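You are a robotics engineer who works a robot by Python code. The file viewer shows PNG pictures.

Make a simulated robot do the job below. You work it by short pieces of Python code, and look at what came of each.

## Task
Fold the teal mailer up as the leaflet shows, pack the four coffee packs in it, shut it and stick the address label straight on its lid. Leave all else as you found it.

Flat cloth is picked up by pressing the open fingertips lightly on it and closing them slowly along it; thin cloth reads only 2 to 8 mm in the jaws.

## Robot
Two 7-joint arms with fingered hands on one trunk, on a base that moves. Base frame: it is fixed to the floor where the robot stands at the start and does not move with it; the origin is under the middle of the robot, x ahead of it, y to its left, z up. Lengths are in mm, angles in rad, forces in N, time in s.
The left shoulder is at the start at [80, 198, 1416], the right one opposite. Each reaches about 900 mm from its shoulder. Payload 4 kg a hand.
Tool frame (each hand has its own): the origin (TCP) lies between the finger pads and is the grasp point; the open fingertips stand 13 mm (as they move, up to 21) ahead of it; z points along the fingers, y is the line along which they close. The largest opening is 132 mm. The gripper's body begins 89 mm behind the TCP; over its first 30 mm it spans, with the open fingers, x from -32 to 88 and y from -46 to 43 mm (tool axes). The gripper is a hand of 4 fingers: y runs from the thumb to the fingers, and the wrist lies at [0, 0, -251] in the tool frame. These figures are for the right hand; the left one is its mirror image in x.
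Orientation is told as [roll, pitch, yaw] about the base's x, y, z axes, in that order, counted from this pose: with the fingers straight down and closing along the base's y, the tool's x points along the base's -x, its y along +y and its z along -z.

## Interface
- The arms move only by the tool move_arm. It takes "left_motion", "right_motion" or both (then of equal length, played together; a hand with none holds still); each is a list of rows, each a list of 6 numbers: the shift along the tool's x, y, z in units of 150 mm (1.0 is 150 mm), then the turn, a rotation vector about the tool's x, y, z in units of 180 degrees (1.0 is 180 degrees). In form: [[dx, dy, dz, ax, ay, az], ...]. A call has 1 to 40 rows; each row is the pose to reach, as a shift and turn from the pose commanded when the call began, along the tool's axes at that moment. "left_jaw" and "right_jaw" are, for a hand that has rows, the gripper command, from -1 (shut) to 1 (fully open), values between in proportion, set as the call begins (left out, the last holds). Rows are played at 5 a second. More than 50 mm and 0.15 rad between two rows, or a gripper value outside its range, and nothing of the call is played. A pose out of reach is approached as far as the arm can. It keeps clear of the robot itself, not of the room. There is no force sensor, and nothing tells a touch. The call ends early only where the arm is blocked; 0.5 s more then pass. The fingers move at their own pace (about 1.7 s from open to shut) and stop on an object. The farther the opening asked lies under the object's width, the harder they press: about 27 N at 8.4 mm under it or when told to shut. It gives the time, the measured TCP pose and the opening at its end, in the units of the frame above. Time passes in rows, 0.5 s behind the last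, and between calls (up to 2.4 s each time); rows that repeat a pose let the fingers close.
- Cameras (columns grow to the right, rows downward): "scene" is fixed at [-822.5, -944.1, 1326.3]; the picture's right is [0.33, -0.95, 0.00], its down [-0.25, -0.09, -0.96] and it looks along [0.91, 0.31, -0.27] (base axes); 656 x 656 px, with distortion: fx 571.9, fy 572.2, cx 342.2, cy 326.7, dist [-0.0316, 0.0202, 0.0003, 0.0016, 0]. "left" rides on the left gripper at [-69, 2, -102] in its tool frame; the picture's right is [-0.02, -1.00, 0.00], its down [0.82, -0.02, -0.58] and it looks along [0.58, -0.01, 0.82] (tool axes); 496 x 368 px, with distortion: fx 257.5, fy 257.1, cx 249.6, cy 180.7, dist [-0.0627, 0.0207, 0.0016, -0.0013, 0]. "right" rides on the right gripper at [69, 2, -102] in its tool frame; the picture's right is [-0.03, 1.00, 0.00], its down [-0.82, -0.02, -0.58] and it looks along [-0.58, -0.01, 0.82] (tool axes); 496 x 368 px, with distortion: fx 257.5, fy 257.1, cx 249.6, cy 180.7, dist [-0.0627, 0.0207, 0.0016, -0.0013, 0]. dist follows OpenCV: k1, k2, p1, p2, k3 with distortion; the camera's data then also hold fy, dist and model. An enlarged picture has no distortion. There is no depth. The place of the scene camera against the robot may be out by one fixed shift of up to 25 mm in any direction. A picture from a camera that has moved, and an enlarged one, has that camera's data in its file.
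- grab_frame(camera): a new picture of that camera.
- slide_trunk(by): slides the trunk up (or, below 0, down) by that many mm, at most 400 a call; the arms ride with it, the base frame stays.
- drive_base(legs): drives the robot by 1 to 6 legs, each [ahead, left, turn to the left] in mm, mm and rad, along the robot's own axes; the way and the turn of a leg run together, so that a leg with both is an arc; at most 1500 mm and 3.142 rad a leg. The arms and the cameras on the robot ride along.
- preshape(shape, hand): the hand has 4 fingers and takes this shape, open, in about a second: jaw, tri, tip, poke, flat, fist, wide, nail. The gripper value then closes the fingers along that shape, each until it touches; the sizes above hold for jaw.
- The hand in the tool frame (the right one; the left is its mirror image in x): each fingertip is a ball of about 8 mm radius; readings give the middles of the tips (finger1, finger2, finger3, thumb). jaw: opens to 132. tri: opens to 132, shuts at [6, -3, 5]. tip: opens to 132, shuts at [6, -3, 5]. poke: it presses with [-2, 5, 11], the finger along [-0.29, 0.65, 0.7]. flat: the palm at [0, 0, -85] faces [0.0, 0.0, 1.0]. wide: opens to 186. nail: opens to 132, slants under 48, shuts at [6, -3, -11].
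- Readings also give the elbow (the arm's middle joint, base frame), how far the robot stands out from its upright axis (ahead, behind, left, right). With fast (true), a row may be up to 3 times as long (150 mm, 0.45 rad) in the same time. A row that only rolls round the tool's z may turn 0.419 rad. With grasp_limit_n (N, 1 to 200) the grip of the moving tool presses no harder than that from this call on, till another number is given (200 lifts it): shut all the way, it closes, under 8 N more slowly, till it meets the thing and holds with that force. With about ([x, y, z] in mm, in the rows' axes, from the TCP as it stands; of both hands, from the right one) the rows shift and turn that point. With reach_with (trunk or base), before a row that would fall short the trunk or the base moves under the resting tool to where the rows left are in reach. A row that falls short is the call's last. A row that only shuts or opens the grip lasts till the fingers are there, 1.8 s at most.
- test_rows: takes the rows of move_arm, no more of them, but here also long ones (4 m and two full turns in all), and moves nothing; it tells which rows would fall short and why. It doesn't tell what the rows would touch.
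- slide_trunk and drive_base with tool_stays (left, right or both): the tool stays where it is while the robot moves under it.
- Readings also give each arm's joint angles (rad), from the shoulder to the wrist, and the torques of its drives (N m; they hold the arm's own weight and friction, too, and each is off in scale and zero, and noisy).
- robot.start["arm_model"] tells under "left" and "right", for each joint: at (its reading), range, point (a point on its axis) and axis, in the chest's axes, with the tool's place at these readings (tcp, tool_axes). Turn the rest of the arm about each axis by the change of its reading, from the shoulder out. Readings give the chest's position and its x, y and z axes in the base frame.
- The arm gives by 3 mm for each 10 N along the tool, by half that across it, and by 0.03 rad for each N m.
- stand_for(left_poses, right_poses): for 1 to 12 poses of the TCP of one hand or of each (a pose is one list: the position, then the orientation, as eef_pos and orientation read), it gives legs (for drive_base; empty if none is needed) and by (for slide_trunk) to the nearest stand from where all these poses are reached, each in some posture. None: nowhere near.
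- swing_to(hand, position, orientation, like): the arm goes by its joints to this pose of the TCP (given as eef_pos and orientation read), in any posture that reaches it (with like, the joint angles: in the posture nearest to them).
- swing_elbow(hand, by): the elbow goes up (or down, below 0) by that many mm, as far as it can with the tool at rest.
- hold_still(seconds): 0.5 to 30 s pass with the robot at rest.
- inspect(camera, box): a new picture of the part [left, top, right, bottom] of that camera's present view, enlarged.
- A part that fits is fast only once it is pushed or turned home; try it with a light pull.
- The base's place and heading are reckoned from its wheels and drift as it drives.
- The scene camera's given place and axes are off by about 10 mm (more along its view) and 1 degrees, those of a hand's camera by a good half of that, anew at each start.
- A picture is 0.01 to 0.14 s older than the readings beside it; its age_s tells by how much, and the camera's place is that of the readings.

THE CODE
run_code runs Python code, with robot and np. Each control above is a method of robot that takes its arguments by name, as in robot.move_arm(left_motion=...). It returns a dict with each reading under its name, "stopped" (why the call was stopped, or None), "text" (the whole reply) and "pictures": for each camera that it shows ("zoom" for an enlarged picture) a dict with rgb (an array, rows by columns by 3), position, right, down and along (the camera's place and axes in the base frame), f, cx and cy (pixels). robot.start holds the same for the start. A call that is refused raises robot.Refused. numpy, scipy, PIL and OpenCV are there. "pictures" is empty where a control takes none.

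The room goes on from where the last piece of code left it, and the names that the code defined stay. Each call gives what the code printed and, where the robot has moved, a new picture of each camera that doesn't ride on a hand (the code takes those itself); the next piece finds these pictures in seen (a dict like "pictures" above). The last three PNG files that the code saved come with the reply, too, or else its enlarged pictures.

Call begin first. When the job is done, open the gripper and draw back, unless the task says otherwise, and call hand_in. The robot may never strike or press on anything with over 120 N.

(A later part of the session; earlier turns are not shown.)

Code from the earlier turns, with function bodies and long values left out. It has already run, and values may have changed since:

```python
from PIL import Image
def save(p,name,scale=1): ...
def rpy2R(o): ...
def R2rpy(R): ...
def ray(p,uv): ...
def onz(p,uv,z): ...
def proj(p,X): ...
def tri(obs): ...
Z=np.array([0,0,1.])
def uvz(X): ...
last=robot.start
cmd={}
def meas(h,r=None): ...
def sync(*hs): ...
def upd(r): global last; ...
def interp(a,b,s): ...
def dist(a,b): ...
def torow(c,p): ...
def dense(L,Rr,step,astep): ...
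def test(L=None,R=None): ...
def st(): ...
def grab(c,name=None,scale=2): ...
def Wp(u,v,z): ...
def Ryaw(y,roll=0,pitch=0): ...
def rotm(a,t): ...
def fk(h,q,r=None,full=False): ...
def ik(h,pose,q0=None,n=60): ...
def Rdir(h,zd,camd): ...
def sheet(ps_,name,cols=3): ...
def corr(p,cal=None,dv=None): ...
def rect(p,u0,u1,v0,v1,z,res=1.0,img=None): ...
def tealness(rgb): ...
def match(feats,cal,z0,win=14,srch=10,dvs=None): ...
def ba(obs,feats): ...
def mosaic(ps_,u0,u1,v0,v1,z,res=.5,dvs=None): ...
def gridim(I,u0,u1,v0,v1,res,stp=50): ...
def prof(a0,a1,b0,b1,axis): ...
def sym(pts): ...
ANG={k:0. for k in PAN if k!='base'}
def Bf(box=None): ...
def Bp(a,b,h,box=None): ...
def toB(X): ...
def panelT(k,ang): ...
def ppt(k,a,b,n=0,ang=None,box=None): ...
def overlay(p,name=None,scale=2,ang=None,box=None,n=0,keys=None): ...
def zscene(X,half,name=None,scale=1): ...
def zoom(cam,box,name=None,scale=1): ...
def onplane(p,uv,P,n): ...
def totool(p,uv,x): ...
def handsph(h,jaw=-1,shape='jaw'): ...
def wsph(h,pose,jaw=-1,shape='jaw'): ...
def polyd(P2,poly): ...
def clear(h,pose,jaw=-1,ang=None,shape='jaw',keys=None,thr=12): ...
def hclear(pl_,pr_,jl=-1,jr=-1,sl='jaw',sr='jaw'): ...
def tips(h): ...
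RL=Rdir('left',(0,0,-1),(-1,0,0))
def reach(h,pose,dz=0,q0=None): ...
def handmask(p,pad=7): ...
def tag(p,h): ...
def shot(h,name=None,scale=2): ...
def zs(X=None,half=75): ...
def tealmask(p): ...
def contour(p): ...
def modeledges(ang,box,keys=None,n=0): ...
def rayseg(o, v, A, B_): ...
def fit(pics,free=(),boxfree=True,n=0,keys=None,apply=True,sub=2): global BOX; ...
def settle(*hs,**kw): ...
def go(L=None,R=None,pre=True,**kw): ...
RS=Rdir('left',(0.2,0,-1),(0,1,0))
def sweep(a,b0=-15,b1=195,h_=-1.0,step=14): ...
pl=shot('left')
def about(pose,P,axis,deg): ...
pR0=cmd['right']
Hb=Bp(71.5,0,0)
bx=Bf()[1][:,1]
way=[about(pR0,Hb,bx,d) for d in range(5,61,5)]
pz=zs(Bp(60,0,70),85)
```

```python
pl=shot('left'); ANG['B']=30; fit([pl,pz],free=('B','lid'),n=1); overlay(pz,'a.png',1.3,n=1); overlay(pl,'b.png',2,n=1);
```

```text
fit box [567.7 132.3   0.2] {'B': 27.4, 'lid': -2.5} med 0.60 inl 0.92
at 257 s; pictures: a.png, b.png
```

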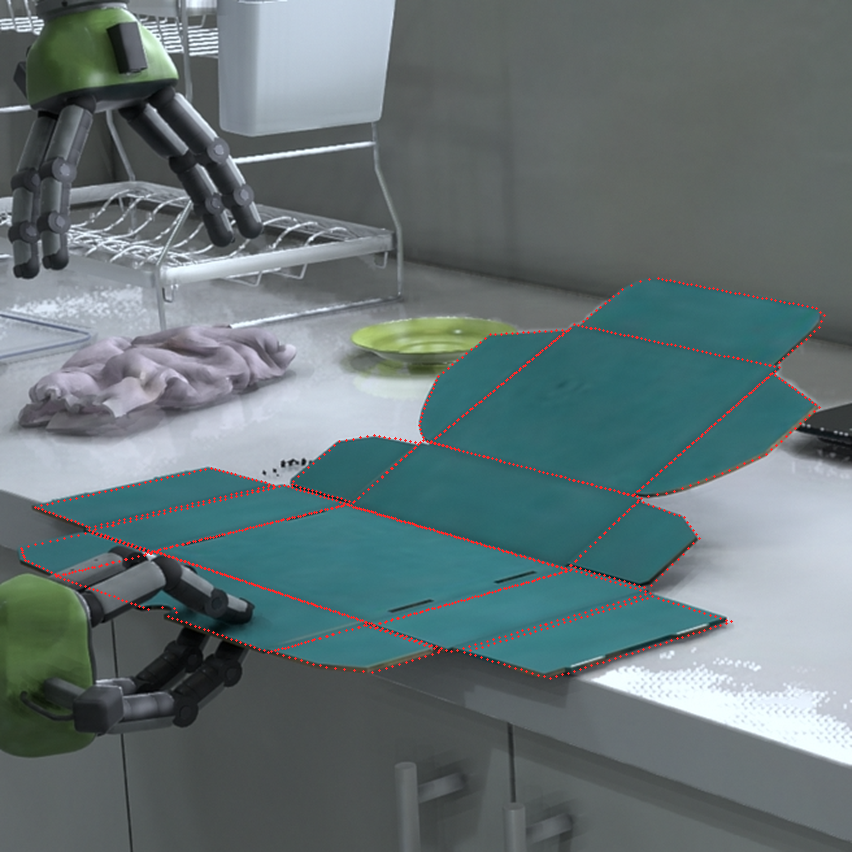

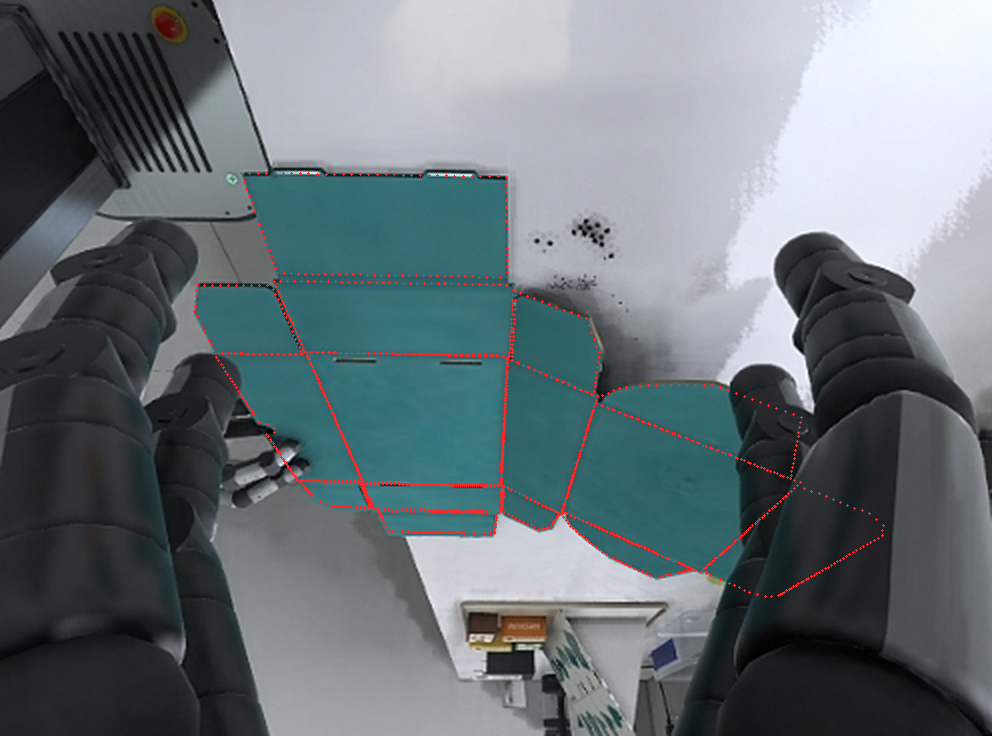

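```python
def Rb_(h,zd,camd):
    Rb=Bf()[1]; f=lambda d: uvz(Rb@np.array(d,float)); return Rdir(h,f(zd),f(camd))
def tcp_for(Xtip,Rm,off): return (Xtip-Rm@np.array(off,float),Rm)
def A_(**kw): d=dict(ANG); d.update(kw); return d
RLh=Rb_('left',(0.0,-0.25,-1),(-1,0,0))
def holdpose(h,a,b,Rm,depth,jaw=-1):
    y=6+68*(jaw+1)/2; T=np.array([[x,s*y,5] for x in(18,-18) for s in (1,-1)])@Rm.T
    low=T[T[:,2]<T[:,2].min()+3].mean(0) if np.ptp(T[:,2])>8 else T.mean(0); low[2]=T[:,2].min()
    return (Bp(a,b,9.5-depth)-low,Rm)
hp=holdpose('left',0,72,RLh,6)
def Fpose(phi,w=10):
    Rm=about((np.zeros(3),Rb_('right',(1,0,0),(0,-1,0))),np.zeros(3),Bf()[1][:,1],min(phi*0.85,92))[1]
    return tcp_for(ppt('F',-122,-35,-9.5,A_(F=phi)),Rm,(0,8+w/2,5))
for phi in (0,30,60,90,115): print(phi,hclear(hp,Fpose(phi),-1,-.85),clear('right',Fpose(phi),-.85,A_(F=phi)),clear('left',hp,-1,A_(F=phi)))
print(test(R=[Fpose(p) for p in range(0,116,5)]))
up=lambda p,d:(p[0]+Z*d,p[1])
go(L=[up(hp,110),up(hp,16)],lj=-1); settle('left'); go(L=hp,step=5,hold=1); st(); print(toB(tips('left')))
```

```text
0 107.6 {'F': -1.9} {'base': -6.0, 'SL': 5.5, 'counter': -3.0}
30 93.2 {'F': -1.9} {'base': -6.0, 'SL': 5.5, 'counter': -3.0}
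60 71.9 {'F': -1.9} {'base': -6.0, 'SL': 5.5, 'counter': -3.0}
90 50.1 {'F': -1.8} {'base': -6.0, 'SL': 5.5, 'counter': -3.0}
115 42.0 {'F': -1.7} {'base': -6.0, 'SL': 5.5, 'counter': -3.0}
every row is in reach
right fingertips at the last pose, as now bent (base frame): [[507.0, -125.0, 901.0], [521.0, -92.0, 901.0], [532.0, -96.0, 900.0], [519.0, -130.0, 901.0]]
left uvz [567.9 206.3 866.9] err [0.5 0.8 5.9] aerr 0.005 grip 0.0 q [-0.11, 0.04, 1.29, 0.35, 0.91, -2.03, -0.74]
right uvz [441.4  97.2 852.1] err [-0.3  0.6  0.3] aerr 0.006 grip 0.0 q [-0.99, -0.52, 0.28, 1.55, 1.08, 1.18, 1.55]
t 264.0 base [49.9, 120.3, -0.411] chest [51.6, 120.0, 1282.3]
[[-17.8  68.8  11.9]
 [ 18.1  68.1  12.6]
 [ 18.6  77.2   9.8]
 [-18.1  77.2  10.1]]
at 264 s; pictures: scene
```

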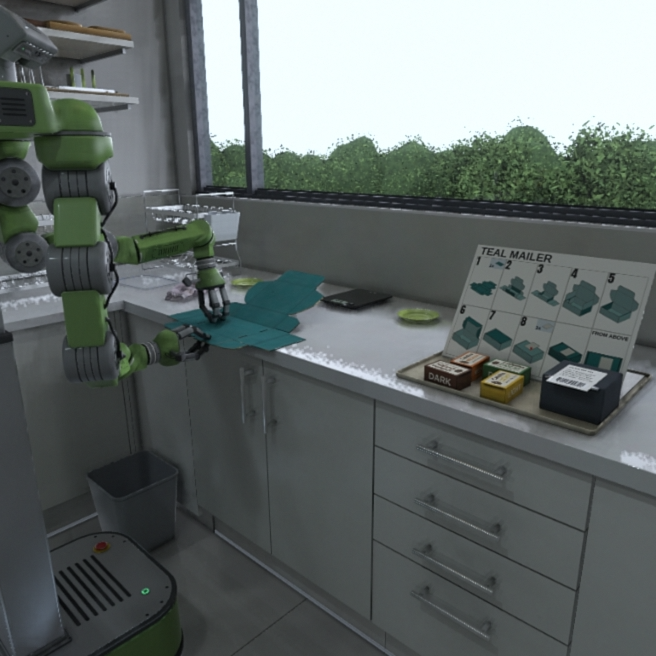

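```python
go(rj=-0.85); go(R=[Fpose(p) for p in range(0,91,6)],step=10)
ANG['F']=90; pz=zs(Bp(0,0,50),65); fit([pz],free=('F','B'),boxfree=True,apply=False); overlay(pz,'a.png',1.3); st()
go(R=[Fpose(p) for p in range(95,116,5)],step=10,hold=1)
ANG['F']=115; pz=zs(Bp(0,0,50),65); pr=shot('right'); fit([pz],free=('F','B'),boxfree=True,apply=False); overlay(pz,'b.png',1.3); overlay(pr,'c.png');st()
```

```text
fit box [570.2 130.2   2.3] {'F': 83.2, 'B': 27.4} med 0.42 inl 0.91
left uvz [569.2 203.7 867.4] err [ 1.8 -1.8  6.4] aerr 0.011 grip 0.0 q [-0.11, 0.04, 1.3, 0.36, 0.91, -2.02, -0.74]
right uvz [499.   97.3 907.5] err [ 0.7  0.3 -2.1] aerr 0.013 grip 10.0 q [-0.44, -0.27, 1.18, 1.15, 2.19, 2.32, -0.47]
t 269.7 base [49.9, 120.2, -0.413] chest [52.2, 118.1, 1281.8]
fit box [569.7 131.3   2.1] {'F': 106.7, 'B': 27.5} med 0.38 inl 0.91
left uvz [569.  203.6 867.4] err [ 1.6 -1.9  6.4] aerr 0.010 grip 0.0 q [-0.11, 0.04, 1.3, 0.36, 0.91, -2.02, -0.74]
right uvz [521.9  98.1 906.9] err [-0.4  1.   1.4] aerr 0.008 grip 10.9 q [-0.37, 0.07, 1.14, 0.7, 2.14, 2.53, -0.66]
t 271.0 base [49.9, 120.2, -0.411] chest [52.3, 118.2, 1281.9]
at 271 s; pictures: scene, a.png, b.png, c.png
```

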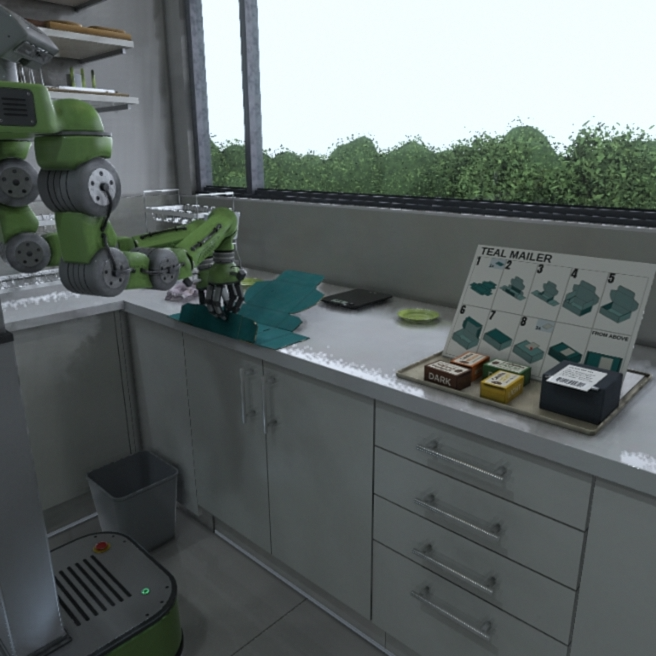

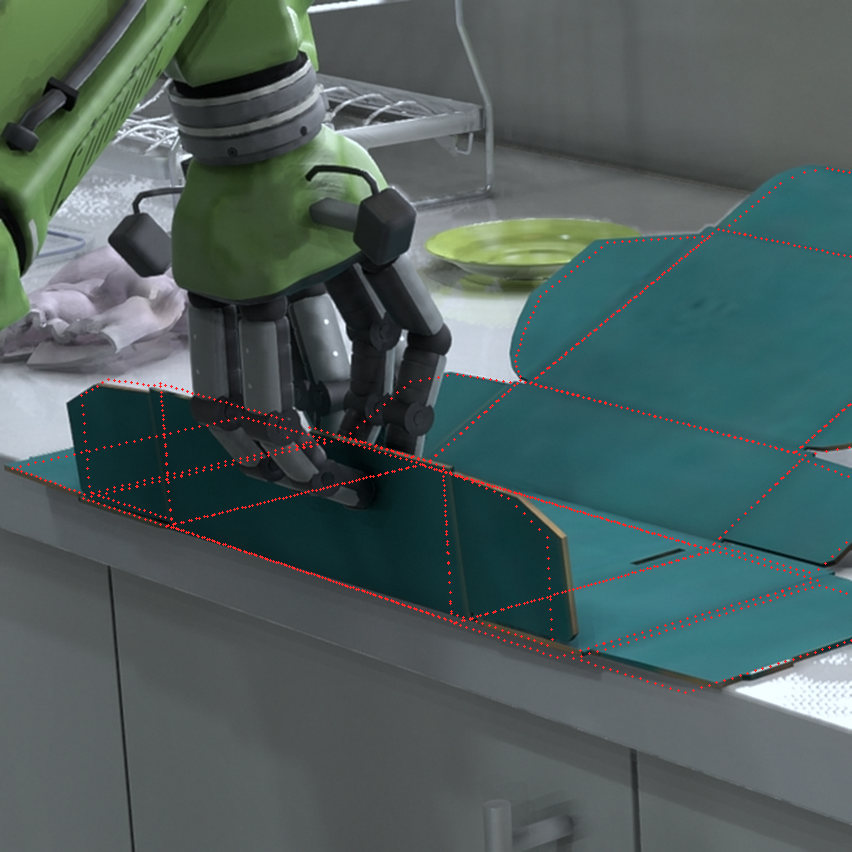

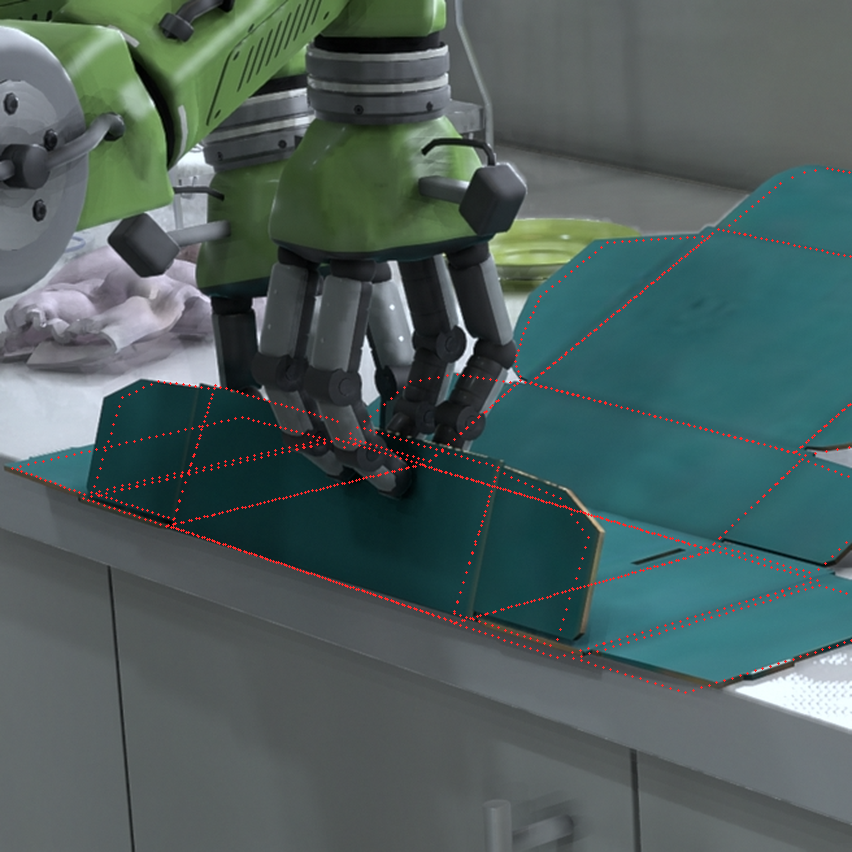

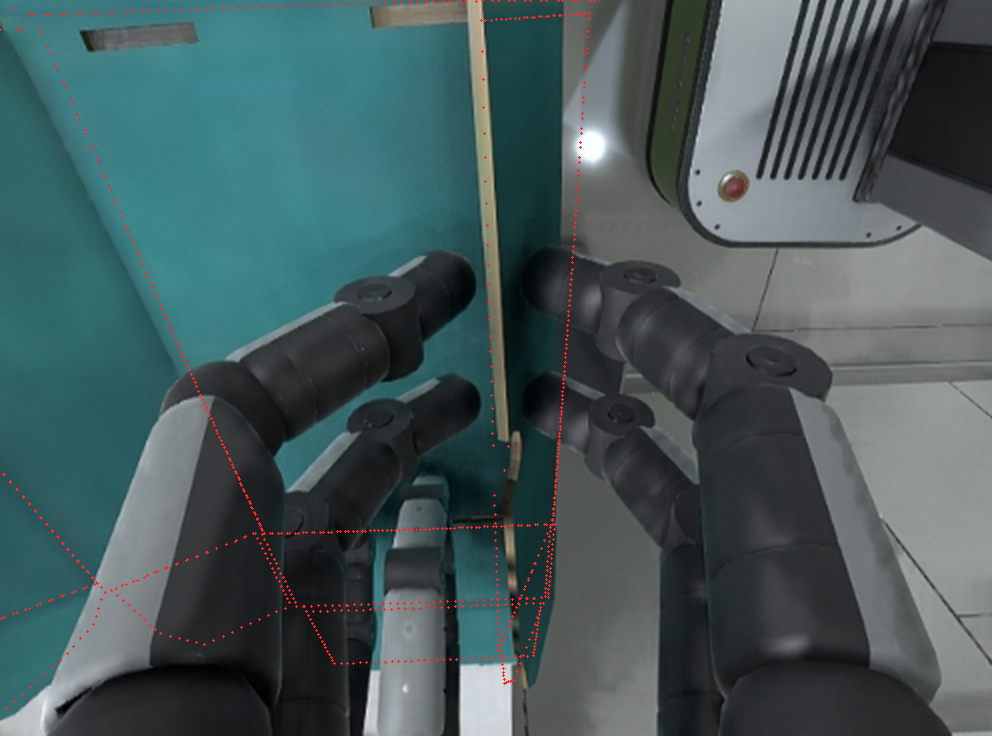

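```python
fit([pz,pr],free=('F','B'))
go(R=Fpose(100),rj=0.2,step=4,hold=4)
ANG['F']=80; pz=zs(Bp(0,0,50),65); pr=shot('right'); fit([pz,pr],free=('F','B')); overlay(pz,'b.png',1.3); overlay(pr,'c.png')
upd(robot.hold_still(seconds=8)); pz=zs(Bp(0,0,50),65); pr=shot('right'); fit([pz,pr],free=('F','B'))
```

```text
fit box [570.9 133.5   2.3] {'F': 110.8, 'B': 27.2} med 0.63 inl 0.83
fit box [572.4 131.6   2.5] {'F': 69.0, 'B': 27.3} med 0.67 inl 0.80
fit box [572.3 132.5   2.5] {'F': 67.8, 'B': 27.1} med 0.82 inl 0.90
at 281 s; pictures: scene, b.png, c.png
```

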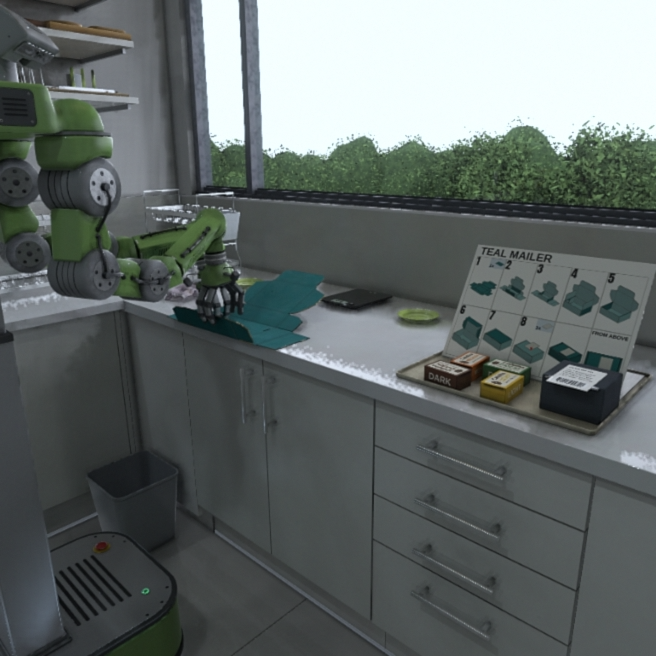

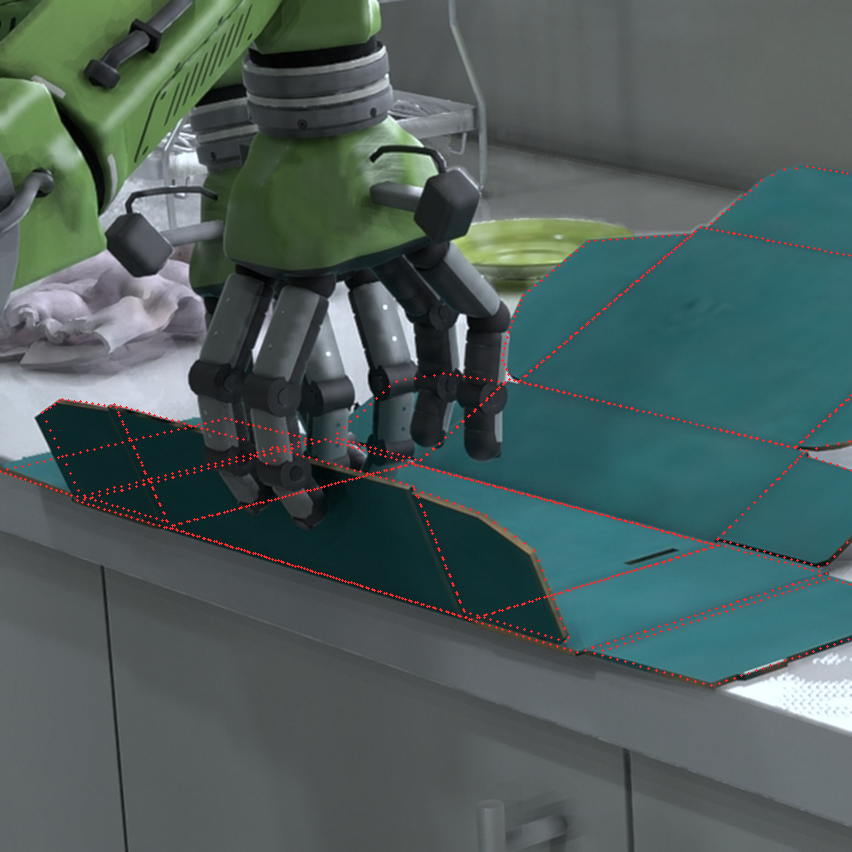

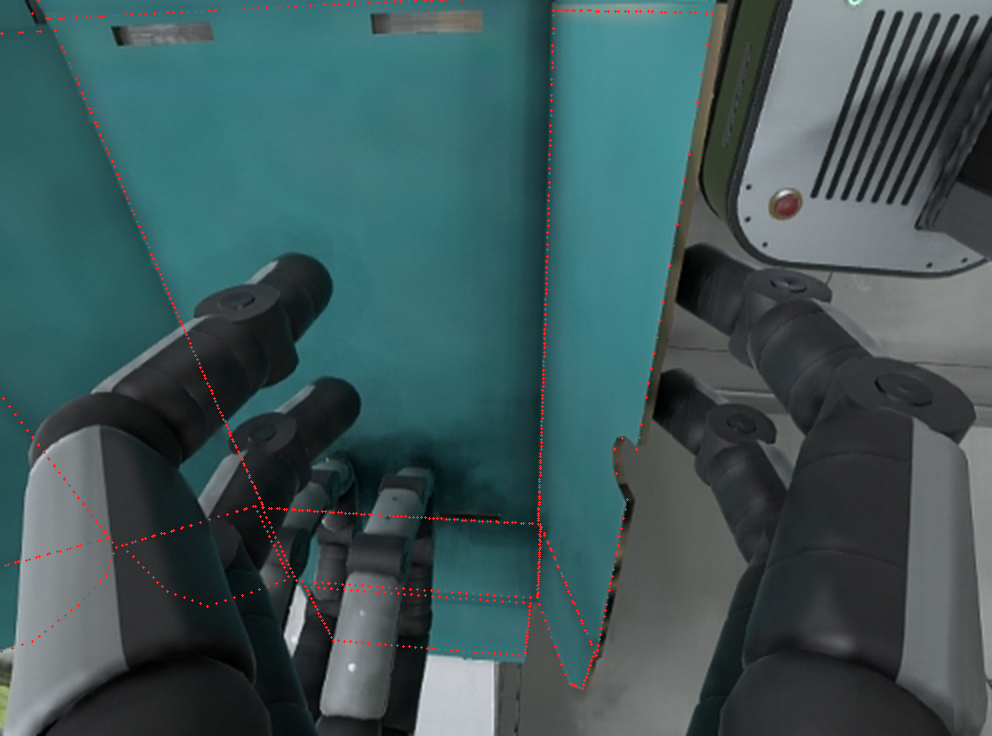

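```python
go(rj=0.7,hold=3)
pz=zs(Bp(0,0,50),65); pr=shot('right'); fit([pz,pr],free=('F','B'))
go(R=Fpose(100),rj=-0.85,hold=8); go(R=[Fpose(p) for p in (105,110)],step=5,hold=1)
ANG['F']=108; pz=zs(Bp(0,0,50),65); pr=shot('right'); fit([pz,pr],free=('F','B'))
upd(robot.hold_still(seconds=20))
go(R=Fpose(100),rj=0.7,step=4,hold=6)
ANG['F']=70; pz=zs(Bp(0,0,50),65); pr=shot('right'); fit([pz,pr],free=('F','B')); overlay(pz,'b.png',1.3); overlay(pr,'c.png');
```

```text
fit box [571.3 132.2   2.4] {'F': 68.9, 'B': 27.2} med 0.68 inl 0.90
fit box [573.4 132.5   3.3] {'F': 102.6, 'B': 27.2} med 0.67 inl 0.89
fit box [572.1 131.3   3.1] {'F': 78.9, 'B': 27.3} med 0.56 inl 0.84
at 308 s; pictures: scene, b.png, c.png
```

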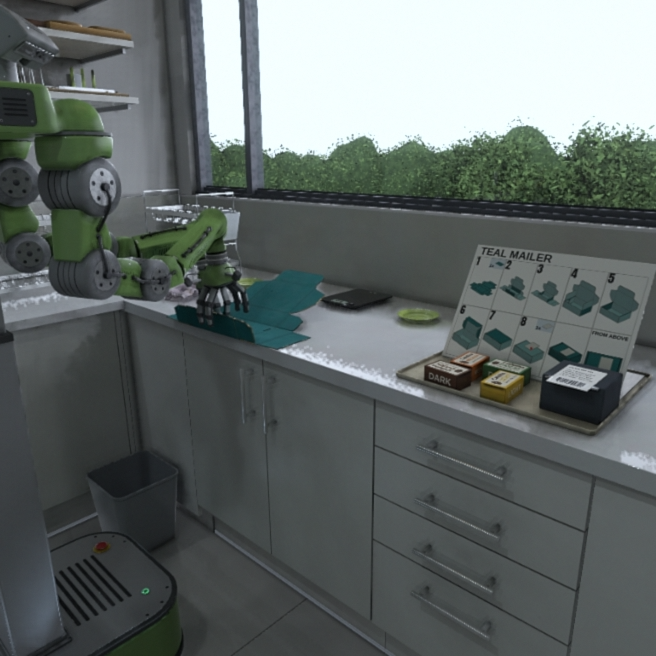

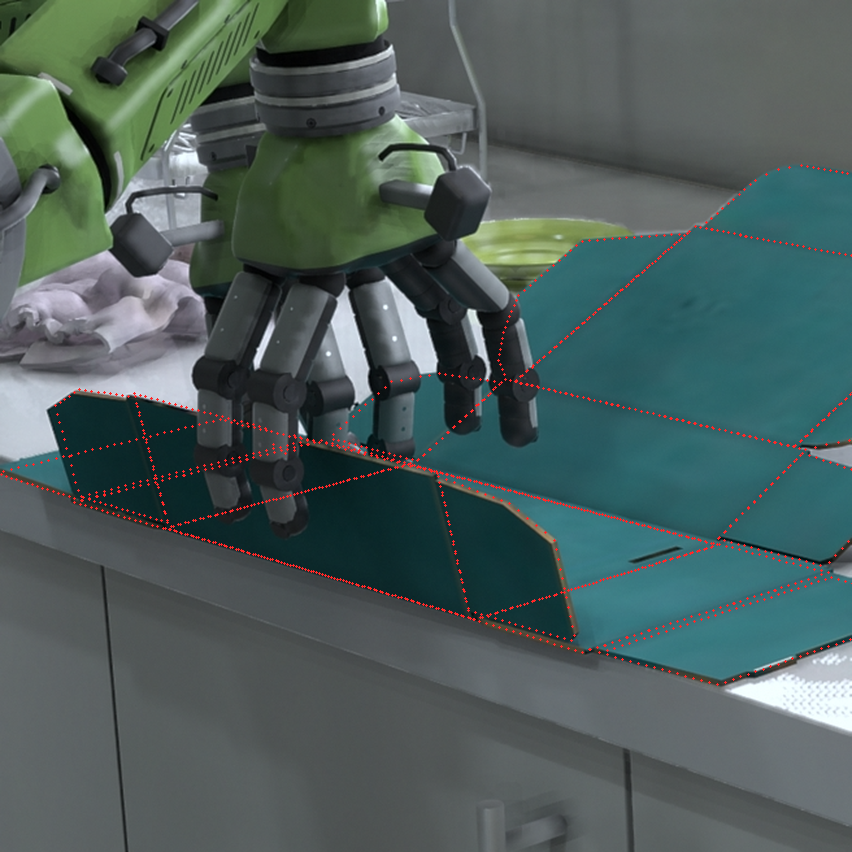

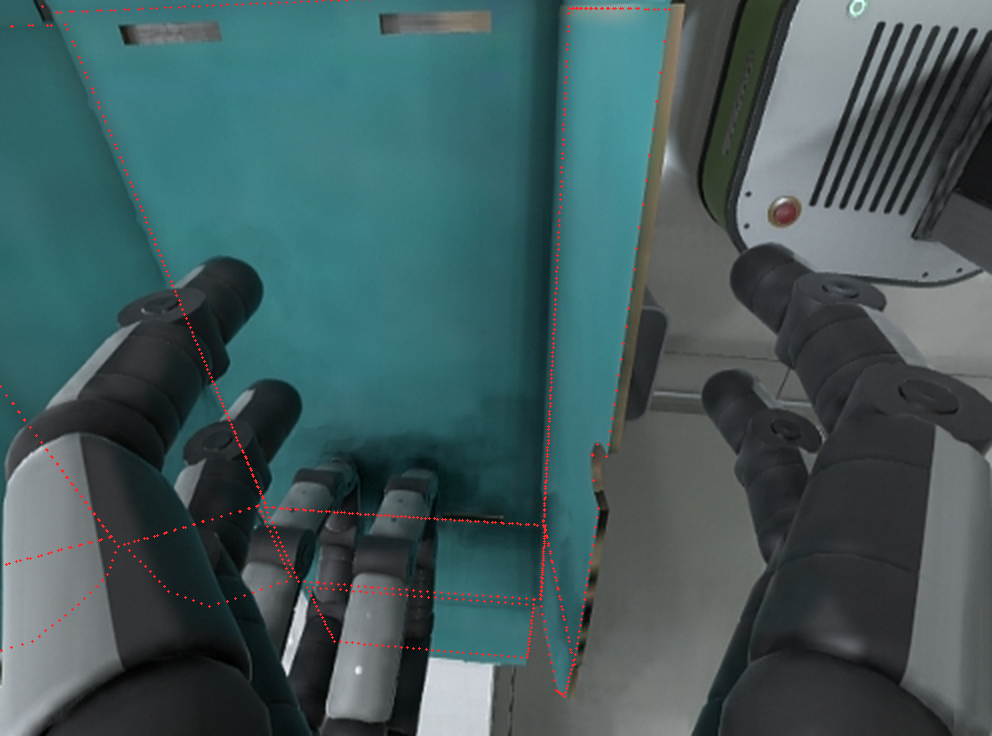

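```python
def look(free,hands=('right',),half=65,X=None,names=('b.png','c.png'),**kw):
    global pz,pics
    pz=zs(Bp(0,0,50) if X is None else X,half); pics=[shot(h) for h in hands]; fit([pz]+pics,free=free,**kw)
    if names:
        overlay(pz,names[0],1.3)
        if len(pics)==1: overlay(pics[0],names[1])
        elif pics: Image.fromarray(np.vstack([overlay(p) for p in pics])).save(names[1])
go(R=Fpose(95),rj=-0.85,hold=8); go(R=[Fpose(p) for p in (105,110,115,119)],step=5,hold=1)
ANG['F']=113; look(('F','B'),names=None)
upd(robot.hold_still(seconds=20))
look(('F','B'),names=('a.png','c.png'))
go(R=Fpose(100),rj=0.7,step=4,hold=6)
ANG['F']=88; look(('F','B'))
```

```text
fit box [577.9 135.6   5.3] {'F': 109.9, 'B': 27.0} med 0.76 inl 0.82
fit box [575.8 135.2   5.2] {'F': 113.0, 'B': 27.2} med 0.58 inl 0.83
fit box [575.4 132.8   5.3] {'F': 89.2, 'B': 27.2} med 0.55 inl 0.92
at 334 s; pictures: scene, a.png, b.png, c.png
```

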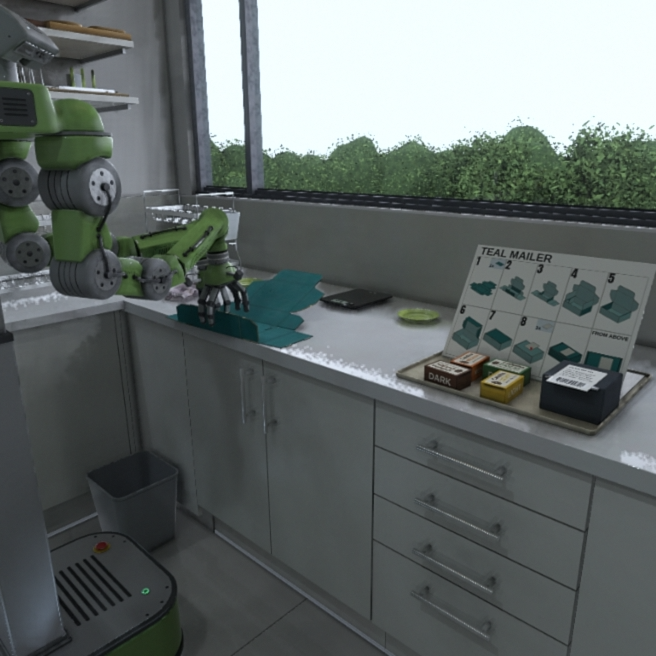

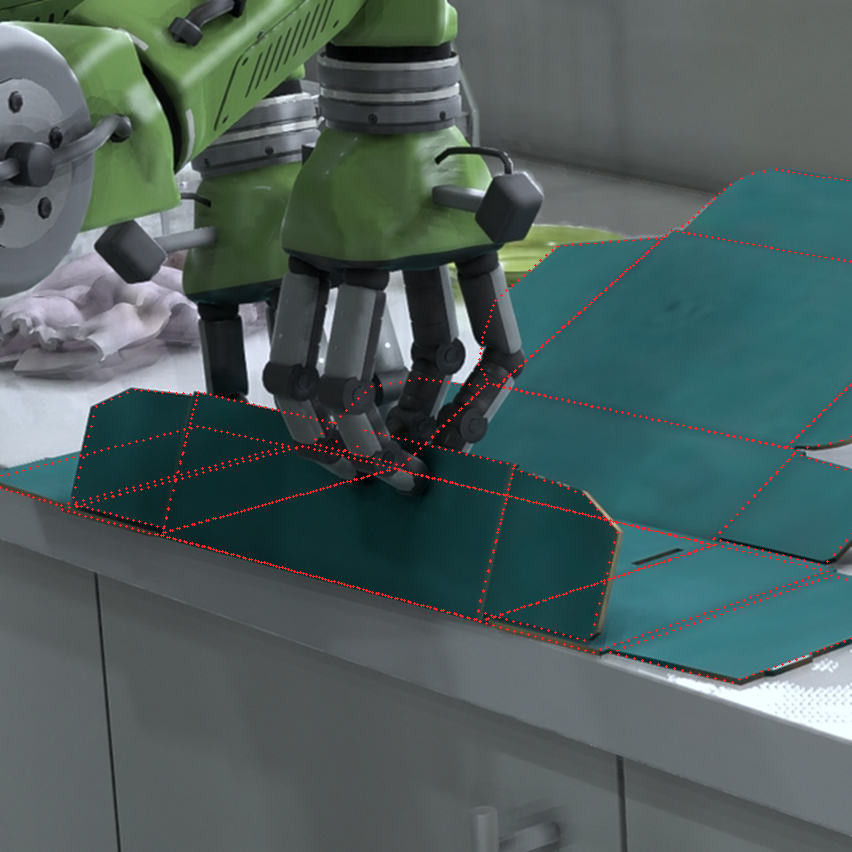

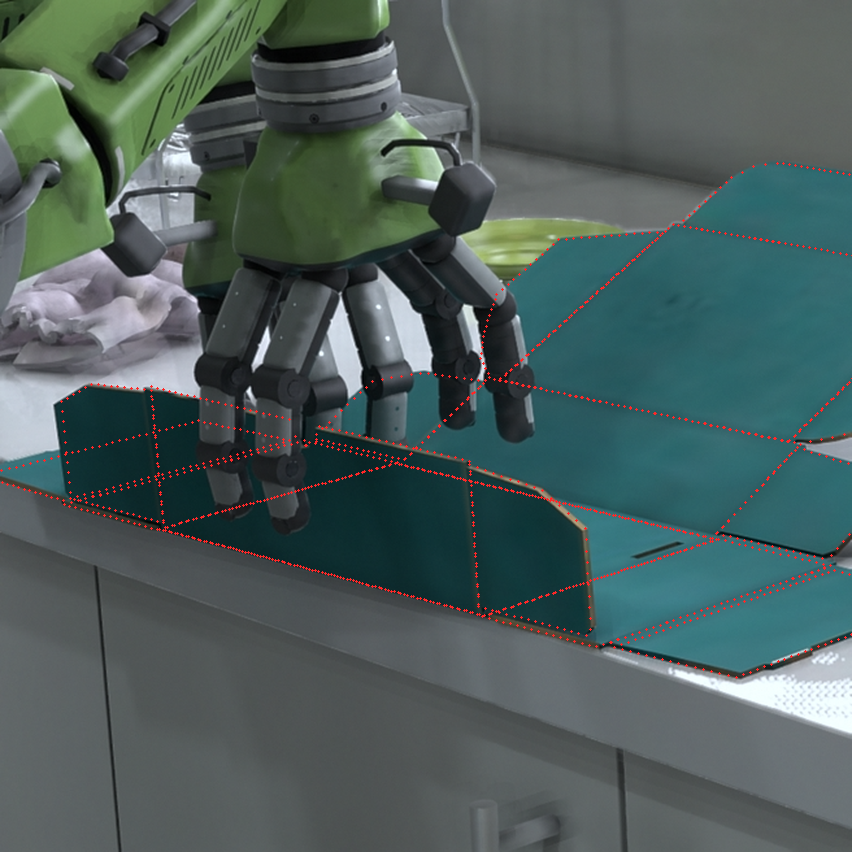

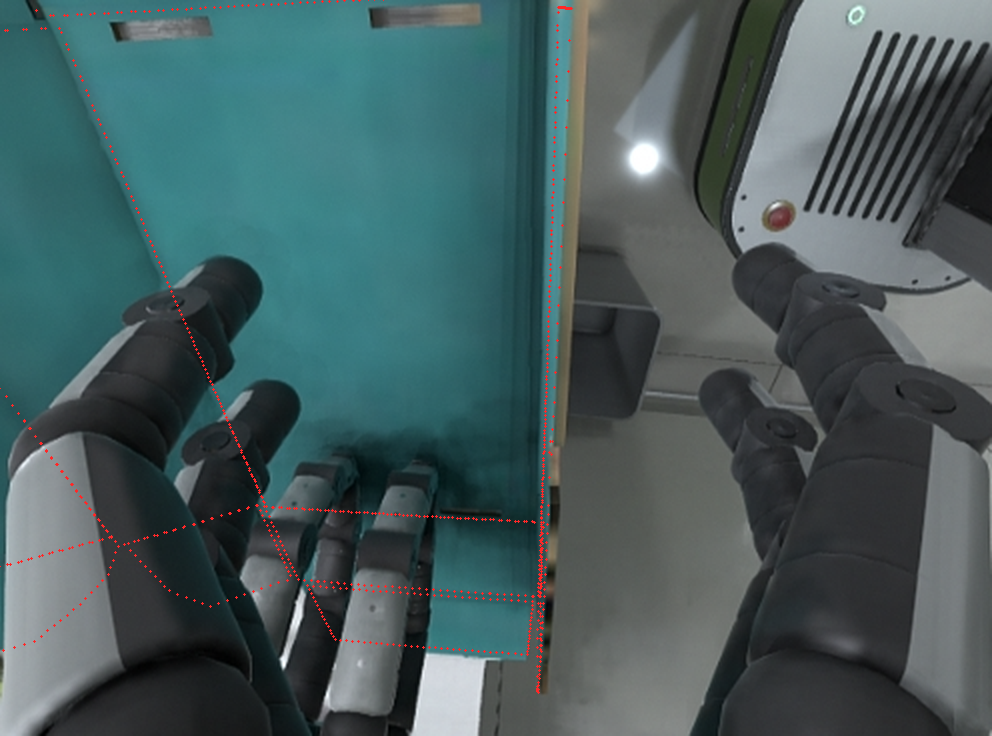

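```python
def Pframe(k,ang):
    Rk,_=panelT(k,ang); return Bf()[1]@Rk
def Rfrom(h,z,c):
    z=np.array(z,float); z/=np.linalg.norm(z); c=np.array(c,float); c=c-z*(c@z); c/=np.linalg.norm(c); x=c if h=='right' else -c
    return np.stack([x,np.cross(z,x),z],1)
def Bpose(phi,af=None,b=86,beta=18,w=20):
    ang=A_(B=phi,lid=0); P=Pframe('B',ang)
    af=np.interp(phi,[45,80],[210,148]) if af is None else af
    be=np.radians(beta); Rm=Rfrom('left',P@[-np.sin(be),-np.cos(be),0],P@[1,0,0])
    return (ppt('B',af,b,w/2-1.5,ang)-Rm[:,2]*5,Rm)
best=[]
for el in (50,55,60):
  for a0 in (0,8,16):
    Rh=Rb_('right',(np.cos(np.radians(el)),0,-np.sin(np.radians(el))),(-1,0,-1)); hp2=holdpose('right',a0,-15,Rh,6,jaw=0.1)
    print(el,a0,clear('right',up(hp2,6),0.1,A_(B=116,lid=0),thr=25),hclear(Bpose(116),hp2,-.7,.1))
for phi in (24,35,50,65,80,100,116): print(phi,clear('left',Bpose(phi),-.7,A_(B=phi,lid=0),thr=15),uvz(Bpose(phi)[0]-251*Bpose(phi)[1][:,2]),ik('left',Bpose(phi))[1:])
```

```text
50 0 {'base': 0.0, 'F': 5.4, 'B': 15.7, 'lid': 18.0, 'counter': 3.0} 29.9
50 8 {'base': 0.0, 'F': 10.6, 'B': 8.5, 'lid': 11.6, 'counter': 3.0} 28.6
50 16 {'base': 0.0, 'F': 5.5, 'B': 1.3, 'lid': 5.3, 'counter': 3.0} 28.7
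55 0 {'base': 0.0, 'F': 13.4, 'B': 15.0, 'lid': 16.4, 'counter': 3.0} 28.9
55 8 {'base': 0.0, 'F': 9.1, 'B': 7.9, 'lid': 9.6, 'counter': 3.0} 28.5
55 16 {'base': 0.0, 'F': 1.4, 'B': 0.7, 'lid': 2.9, 'tuck': 18.8, 'dR': 24.9, 'counter': 3.0} 29.5
60 0 {'base': 0.0, 'F': 14.2, 'B': 13.9, 'lid': 14.3, 'tuck': 13.7, 'counter': 3.0} 28.6
60 8 {'base': 0.0, 'F': 7.4, 'B': 6.7, 'lid': 7.2, 'tuck': 5.7, 'counter': 3.0} 29.1
60 16 {'base': 0.0, 'F': 1.3, 'B': -0.5, 'lid': 0.1, 'tuck': -2.2, 'dR': 23.0, 'counter': 3.0} 30.9
24 {'lid': -1.8, 'dL': -0.1} [810.5 485.6 947.5] (np.float64(156.742641840653), np.float64(0.1961024486021287))
35 {'lid': -1.8, 'dL': -0.1} [788.6 483.6 983. ] (np.float64(127.27632707414317), np.float64(0.13770898945111093))
50 {'lid': -1.8, 'dL': -0.1} [ 743.1  479.3 1016.6] (np.float64(73.66279038376419), np.float64(0.07855005116624969))
65 {'B': 9.6, 'lid': -1.8, 'dL': -0.1} [ 685.   473.9 1019.9] (np.float64(25.46246165504814), np.float64(0.021653854118937638))
80 {'B': -1.8, 'lid': -1.8, 'eBL': 4.4, 'dL': -1.2} [ 634.6  469.2 1005.9] (np.float64(0.05444750759778493), np.float64(0.0001340139590404067))
100 {'B': -1.8, 'lid': -1.8, 'eBL': 4.4, 'dL': -1.2} [ 580.8  464.2 1003. ] (np.float64(0.08993897601651922), np.float64(0.00012654041785731886))
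116 {'B': -1.8, 'lid': -1.8, 'eBL': 4.4, 'dL': -1.2} [540.5 460.4 987.3] (np.float64(0.013521665594067747), np.float64(2.858156638794451e-05))
at 334 s; pictures: none, as the robot has not moved
```

```python
def Bpose(phi,w=24,out=0):
    ang=A_(B=phi,lid=0); P=Pframe('B',ang); f=lambda a,b,lo=40,hi=80: np.interp(phi,[lo,hi],[a,b])
    af=f(212,150,50,85); b=f(128,87,35,65); be=np.radians(f(-12,15)); ga=np.radians(f(33,6,35,65))
    z=P@np.array([-np.sin(be)*np.cos(ga),-np.cos(be)*np.cos(ga),-np.sin(ga)]); Rm=Rfrom('left',z,P@[1,0,0])
    sy=-np.sign(Rm[:,1]@P[:,2])
    return tcp_for(ppt('B',af,b+out,-9.5,ang),Rm,(0,sy*(8+w/2),5))
jB=24/66-1
for phi in (22,35,45,55,65,80,100,116): print(phi,clear('left',Bpose(phi),jB,A_(B=phi,lid=0),thr=15),uvz(Bpose(phi)[0]-251*Bpose(phi)[1][:,2]),np.round(ik('left',Bpose(phi))[1:],2))
Rh=Rb_('right',(np.cos(np.radians(56)),0,-np.sin(np.radians(56))),(-1,0,-1)); hp2=holdpose('right',2,-12,Rh,6,jaw=0.1)
print(hclear(Bpose(116),hp2,jB,.1))
back=lambda p,d:(p[0]-p[1][:,2]*d,p[1])
wR=[up(cmd['right'],70),(up(back(hp2,60),50)),back(up(hp2,14),0)]
for i in range(len(wR)-1):
    print([clear('right',interp(wR[i],wR[i+1],s),0.1,thr=10) for s in (0,.25,.5,.75,1)])
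print(test(R=wR))
wL=[up(cmd['left'],90),(Bp(60,250,150),Rb_('left',(0,-.6,-1),(0,1,0))),Bpose(22,out=70),Bpose(22)]
print(test(L=wL+[Bpose(p) for p in range(30,117,6)]))
```

```text
22 {'lid': 12.4, 'dL': -5.1} [ 650.1  468.1 1023. ] [0. 0.]
35 {'lid': 12.4, 'dL': -5.1} [ 610.7  464.4 1026.3] [0. 0.]
45 {'lid': 7.5, 'dL': -2.5} [ 610.   474.8 1005.6] [13.3  0. ]
55 {'lid': -1.0, 'dL': -1.7} [623.3 481.3 996. ] [0. 0.]
65 {'lid': -1.8, 'dL': 1.4} [638.7 478.7 989.8] [0.2 0. ]
80 {'B': -2.0, 'lid': -2.1, 'eBL': 4.2, 'dL': -0.3} [ 606.   467.8 1008.6] [0.3 0. ]
100 {'B': -2.1, 'lid': -1.1, 'eBL': 3.2, 'dL': 2.5} [554.5 463.  987. ] [0.2 0. ]
116 {'B': -2.1, 'lid': -1.1, 'eBL': 3.2, 'dL': 2.5} [519.6 459.7 964.7] [0.1 0. ]
23.6
[{}, {}, {}, {}, {}]
[{}, {}, {}, {}, {'base': 8.0}]
every row is in reach
right fingertips at the last pose, as now bent (base frame): [[600.0, -49.0, 869.0], [629.0, -59.0, 888.0], [590.0, -180.0, 889.0], [562.0, -171.0, 868.0]]
left hand would fall short: row 3, 4, 5, 6, 7, 8, 9, 10, 11, 12, 13, 14 (row 3: the arm is stretched; short by 124.0 mm and 3.142 rad; another posture of the arm reaches the last pose; with reach_with the robot looks for a place from which the rows are in reach)
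left fingertips at the last pose, as now bent (base frame): [[633.0, -31.0, 934.0], [648.0, -26.0, 902.0], [640.0, -24.0, 899.0], [625.0, -27.0, 931.0]]
at 334 s; pictures: scene
```

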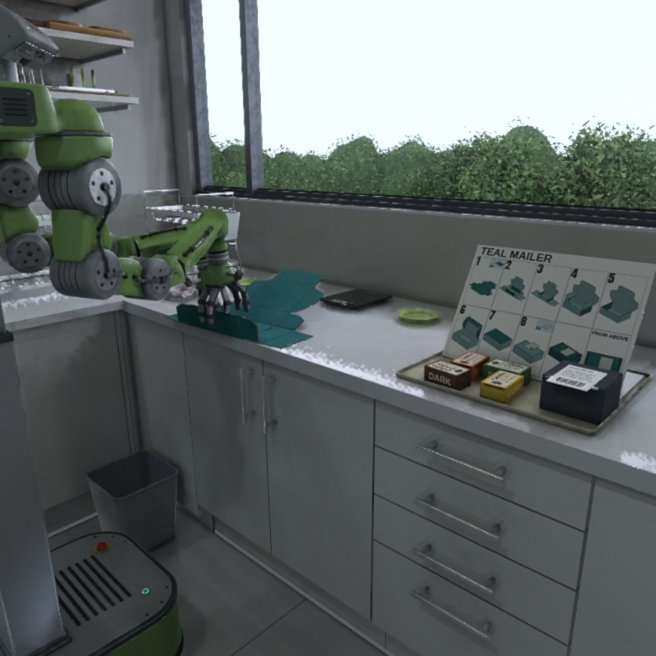

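```python
wL=[up(cmd['left'],90),(Bp(20,210,140),Rb_('left',(0,-.4,-1),(0,-1,0))),(Bp(130,230,130),Rb_('left',(0.2,-.8,-1),(1,-1,0))),Bpose(22,out=60),Bpose(22)]
print(test(L=wL+[Bpose(p) for p in range(30,117,6)]))
def pathclear(h,way,jaw=-1,ang=None,shape='jaw',thr=8,n=6,start=None):
    way=[cmd[h] if start is None else start]+list(way)
    for i in range(len(way)-1):
        o={}
        for s in np.linspace(0,1,n+1)[1:]:
            for k,v in clear(h,interp(way[i],way[i+1],s),jaw,ang,shape,thr=thr).items(): o[k]=min(v,o.get(k,99))
        if o: print('  seg',i,o)
pathclear('left',wL,jB)
```

```text
every row is in reach
left fingertips at the last pose, as now bent (base frame): [[633.0, -31.0, 934.0], [648.0, -26.0, 902.0], [640.0, -24.0, 899.0], [625.0, -27.0, 931.0]]
  seg 0 {'base': 6.0}
  seg 3 {'dL': 6.0}
  seg 4 {'dL': 2.3, 'lid': 4.3}
at 334 s; pictures: scene
```

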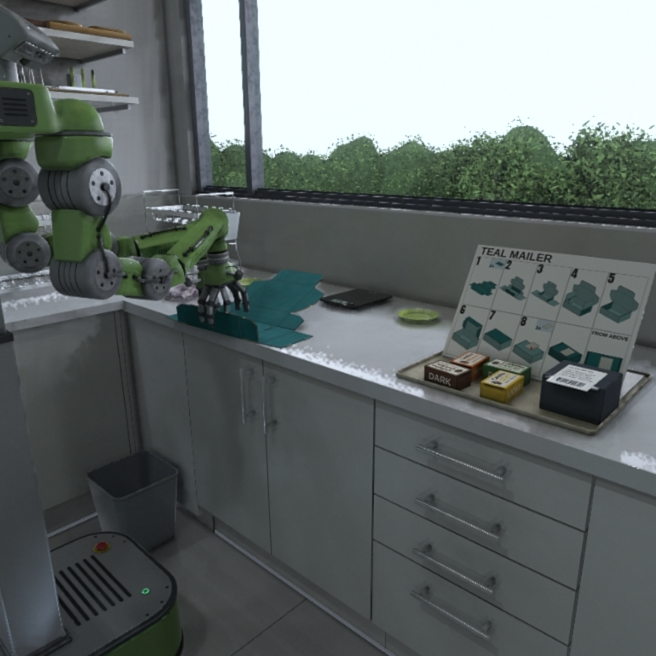

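```python
go(R=wR[:1]); go(L=wL[:1]); sync(); go(L=wL[1:3],lj=-0.4); go(R=wR[1:2],rj=0.1)
look(('F','B','lid'),hands=('left','right'),half=85,X=Bp(60,0,70),names=None)
Rh=Rb_('right',(np.cos(np.radians(56)),0,-np.sin(np.radians(56))),(-1,0,-1)); hp2=holdpose('right',2,-12,Rh,7,jaw=0.1)
go(R=up(hp2,18),step=20); settle('right'); go(R=hp2,step=5,hold=1); print(toB(tips('right')))
go(L=Bpose(22,out=60),lj=jB); settle('left')
look(('F','B','lid'),hands=('left',),half=85,X=Bp(60,0,70)); st()
```

```text
fit box [576.9 131.5   5.4] {'F': 87.3, 'B': 27.4, 'lid': -2.4} med 0.62 inl 0.85
[[  3.   33.   11.7]
 [ 33.2  33.2  31. ]
 [ 32.1 -55.1  30.8]
 [  2.3 -54.7  10.3]]
NOTE ['left hand out of reach, approached as far as the arm can: row 1 (row 1: the arm is stretched; short by 4.0 mm and 0.0 rad)']
ENDED EARLY {'left': [2.671, 0.005]}
Traceback (most recent call last):
  File "code45", line 6, in <module>
    go(L=Bpose(22,out=60),lj=jB); settle('left')
                                  ~~~~~~^^^^^^^^
  File "code25", line 3, in settle
    t={h:cmd[h] for h in hs}; sync(*hs); go(L=t.get('left'),R=t.get('right'),**kw)
                                         ~~^^^^^^^^^^^^^^^^^^^^^^^^^^^^^^^^^^^^^^^
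  File "code29", line 10, in go
    return _go(L=L,R=R,**kw)
  File "code8", line 49, in go
    print('ENDED EARLY',{h:np.round(dist(cmd[h],meas(h)),3).tolist() for h in out}); sync(*out.keys()); raise RuntimeError('move ended early')
                                                                                                        ^^^^^^^^^^^^^^^^^^^^^^^^^^^^^^^^^^^^^^
RuntimeError: move ended early
at 351 s; pictures: scene, 341_zoom.png
```

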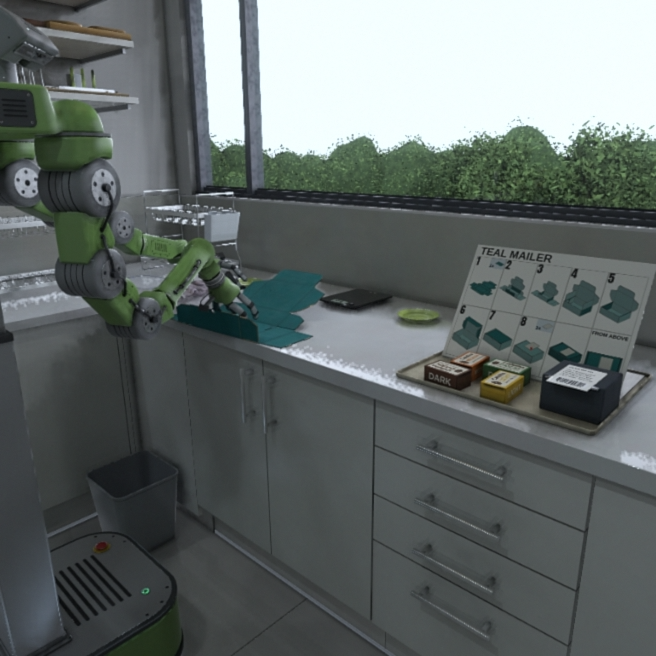

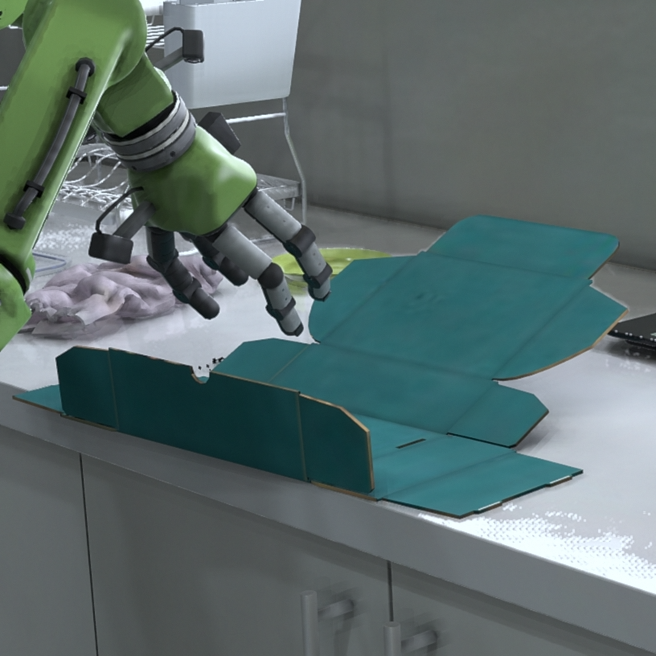

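```python
upd(robot.slide_trunk(by=-45,tool_stays='both')); st(); print(uvz(last['left_elbow']),uvz(last['right_elbow']))
sync('left'); go(L=Bpose(22,out=50))
look(('F','B','lid'),hands=('left',),half=85,X=Bp(60,0,70),names=None)
go(L=Bpose(22),step=10)
look(('F','B','lid'),hands=('left',),half=85,X=Bp(60,0,70)); st()
```

```text
left uvz [756.7 331.  915.4] err [ 0.5 -1.   0.6] aerr 0.002 grip 23.9 q [0.36, 0.94, -0.05, 0.69, 1.63, -1.71, 1.64]
right uvz [592.5 121.7 876.9] err [0.4 0.8 9. ] aerr 0.009 grip 71.9 q [-0.45, -0.0, 0.65, 1.47, 2.36, 1.87, 1.27]
t 352.8 base [49.9, 120.2, -0.411] chest [53.3, 120.2, 1237.7]
[ 358.   424.3 1059.1] [200.2 -13.7 959.3]
fit box [578.2 132.    5.6] {'F': 83.2, 'B': 27.8, 'lid': -3.5} med 0.71 inl 0.92
fit box [578.  131.2   5.5] {'F': 83.3, 'B': 27.7, 'lid': -3.2} med 0.80 inl 0.88
left uvz [762.2 271.4 911.8] err [-0.5 -0.3 -0.9] aerr 0.005 grip 23.9 q [0.26, 0.84, -0.0, 0.79, 1.57, -1.62, 1.7]
right uvz [592.5 121.8 876.9] err [0.4 0.9 9. ] aerr 0.011 grip 72.3 q [-0.45, -0.0, 0.65, 1.47, 2.36, 1.87, 1.27]
t 355.5 base [49.9, 120.2, -0.411] chest [53.4, 119.9, 1237.6]
at 355 s; pictures: scene, b.png, c.png
```

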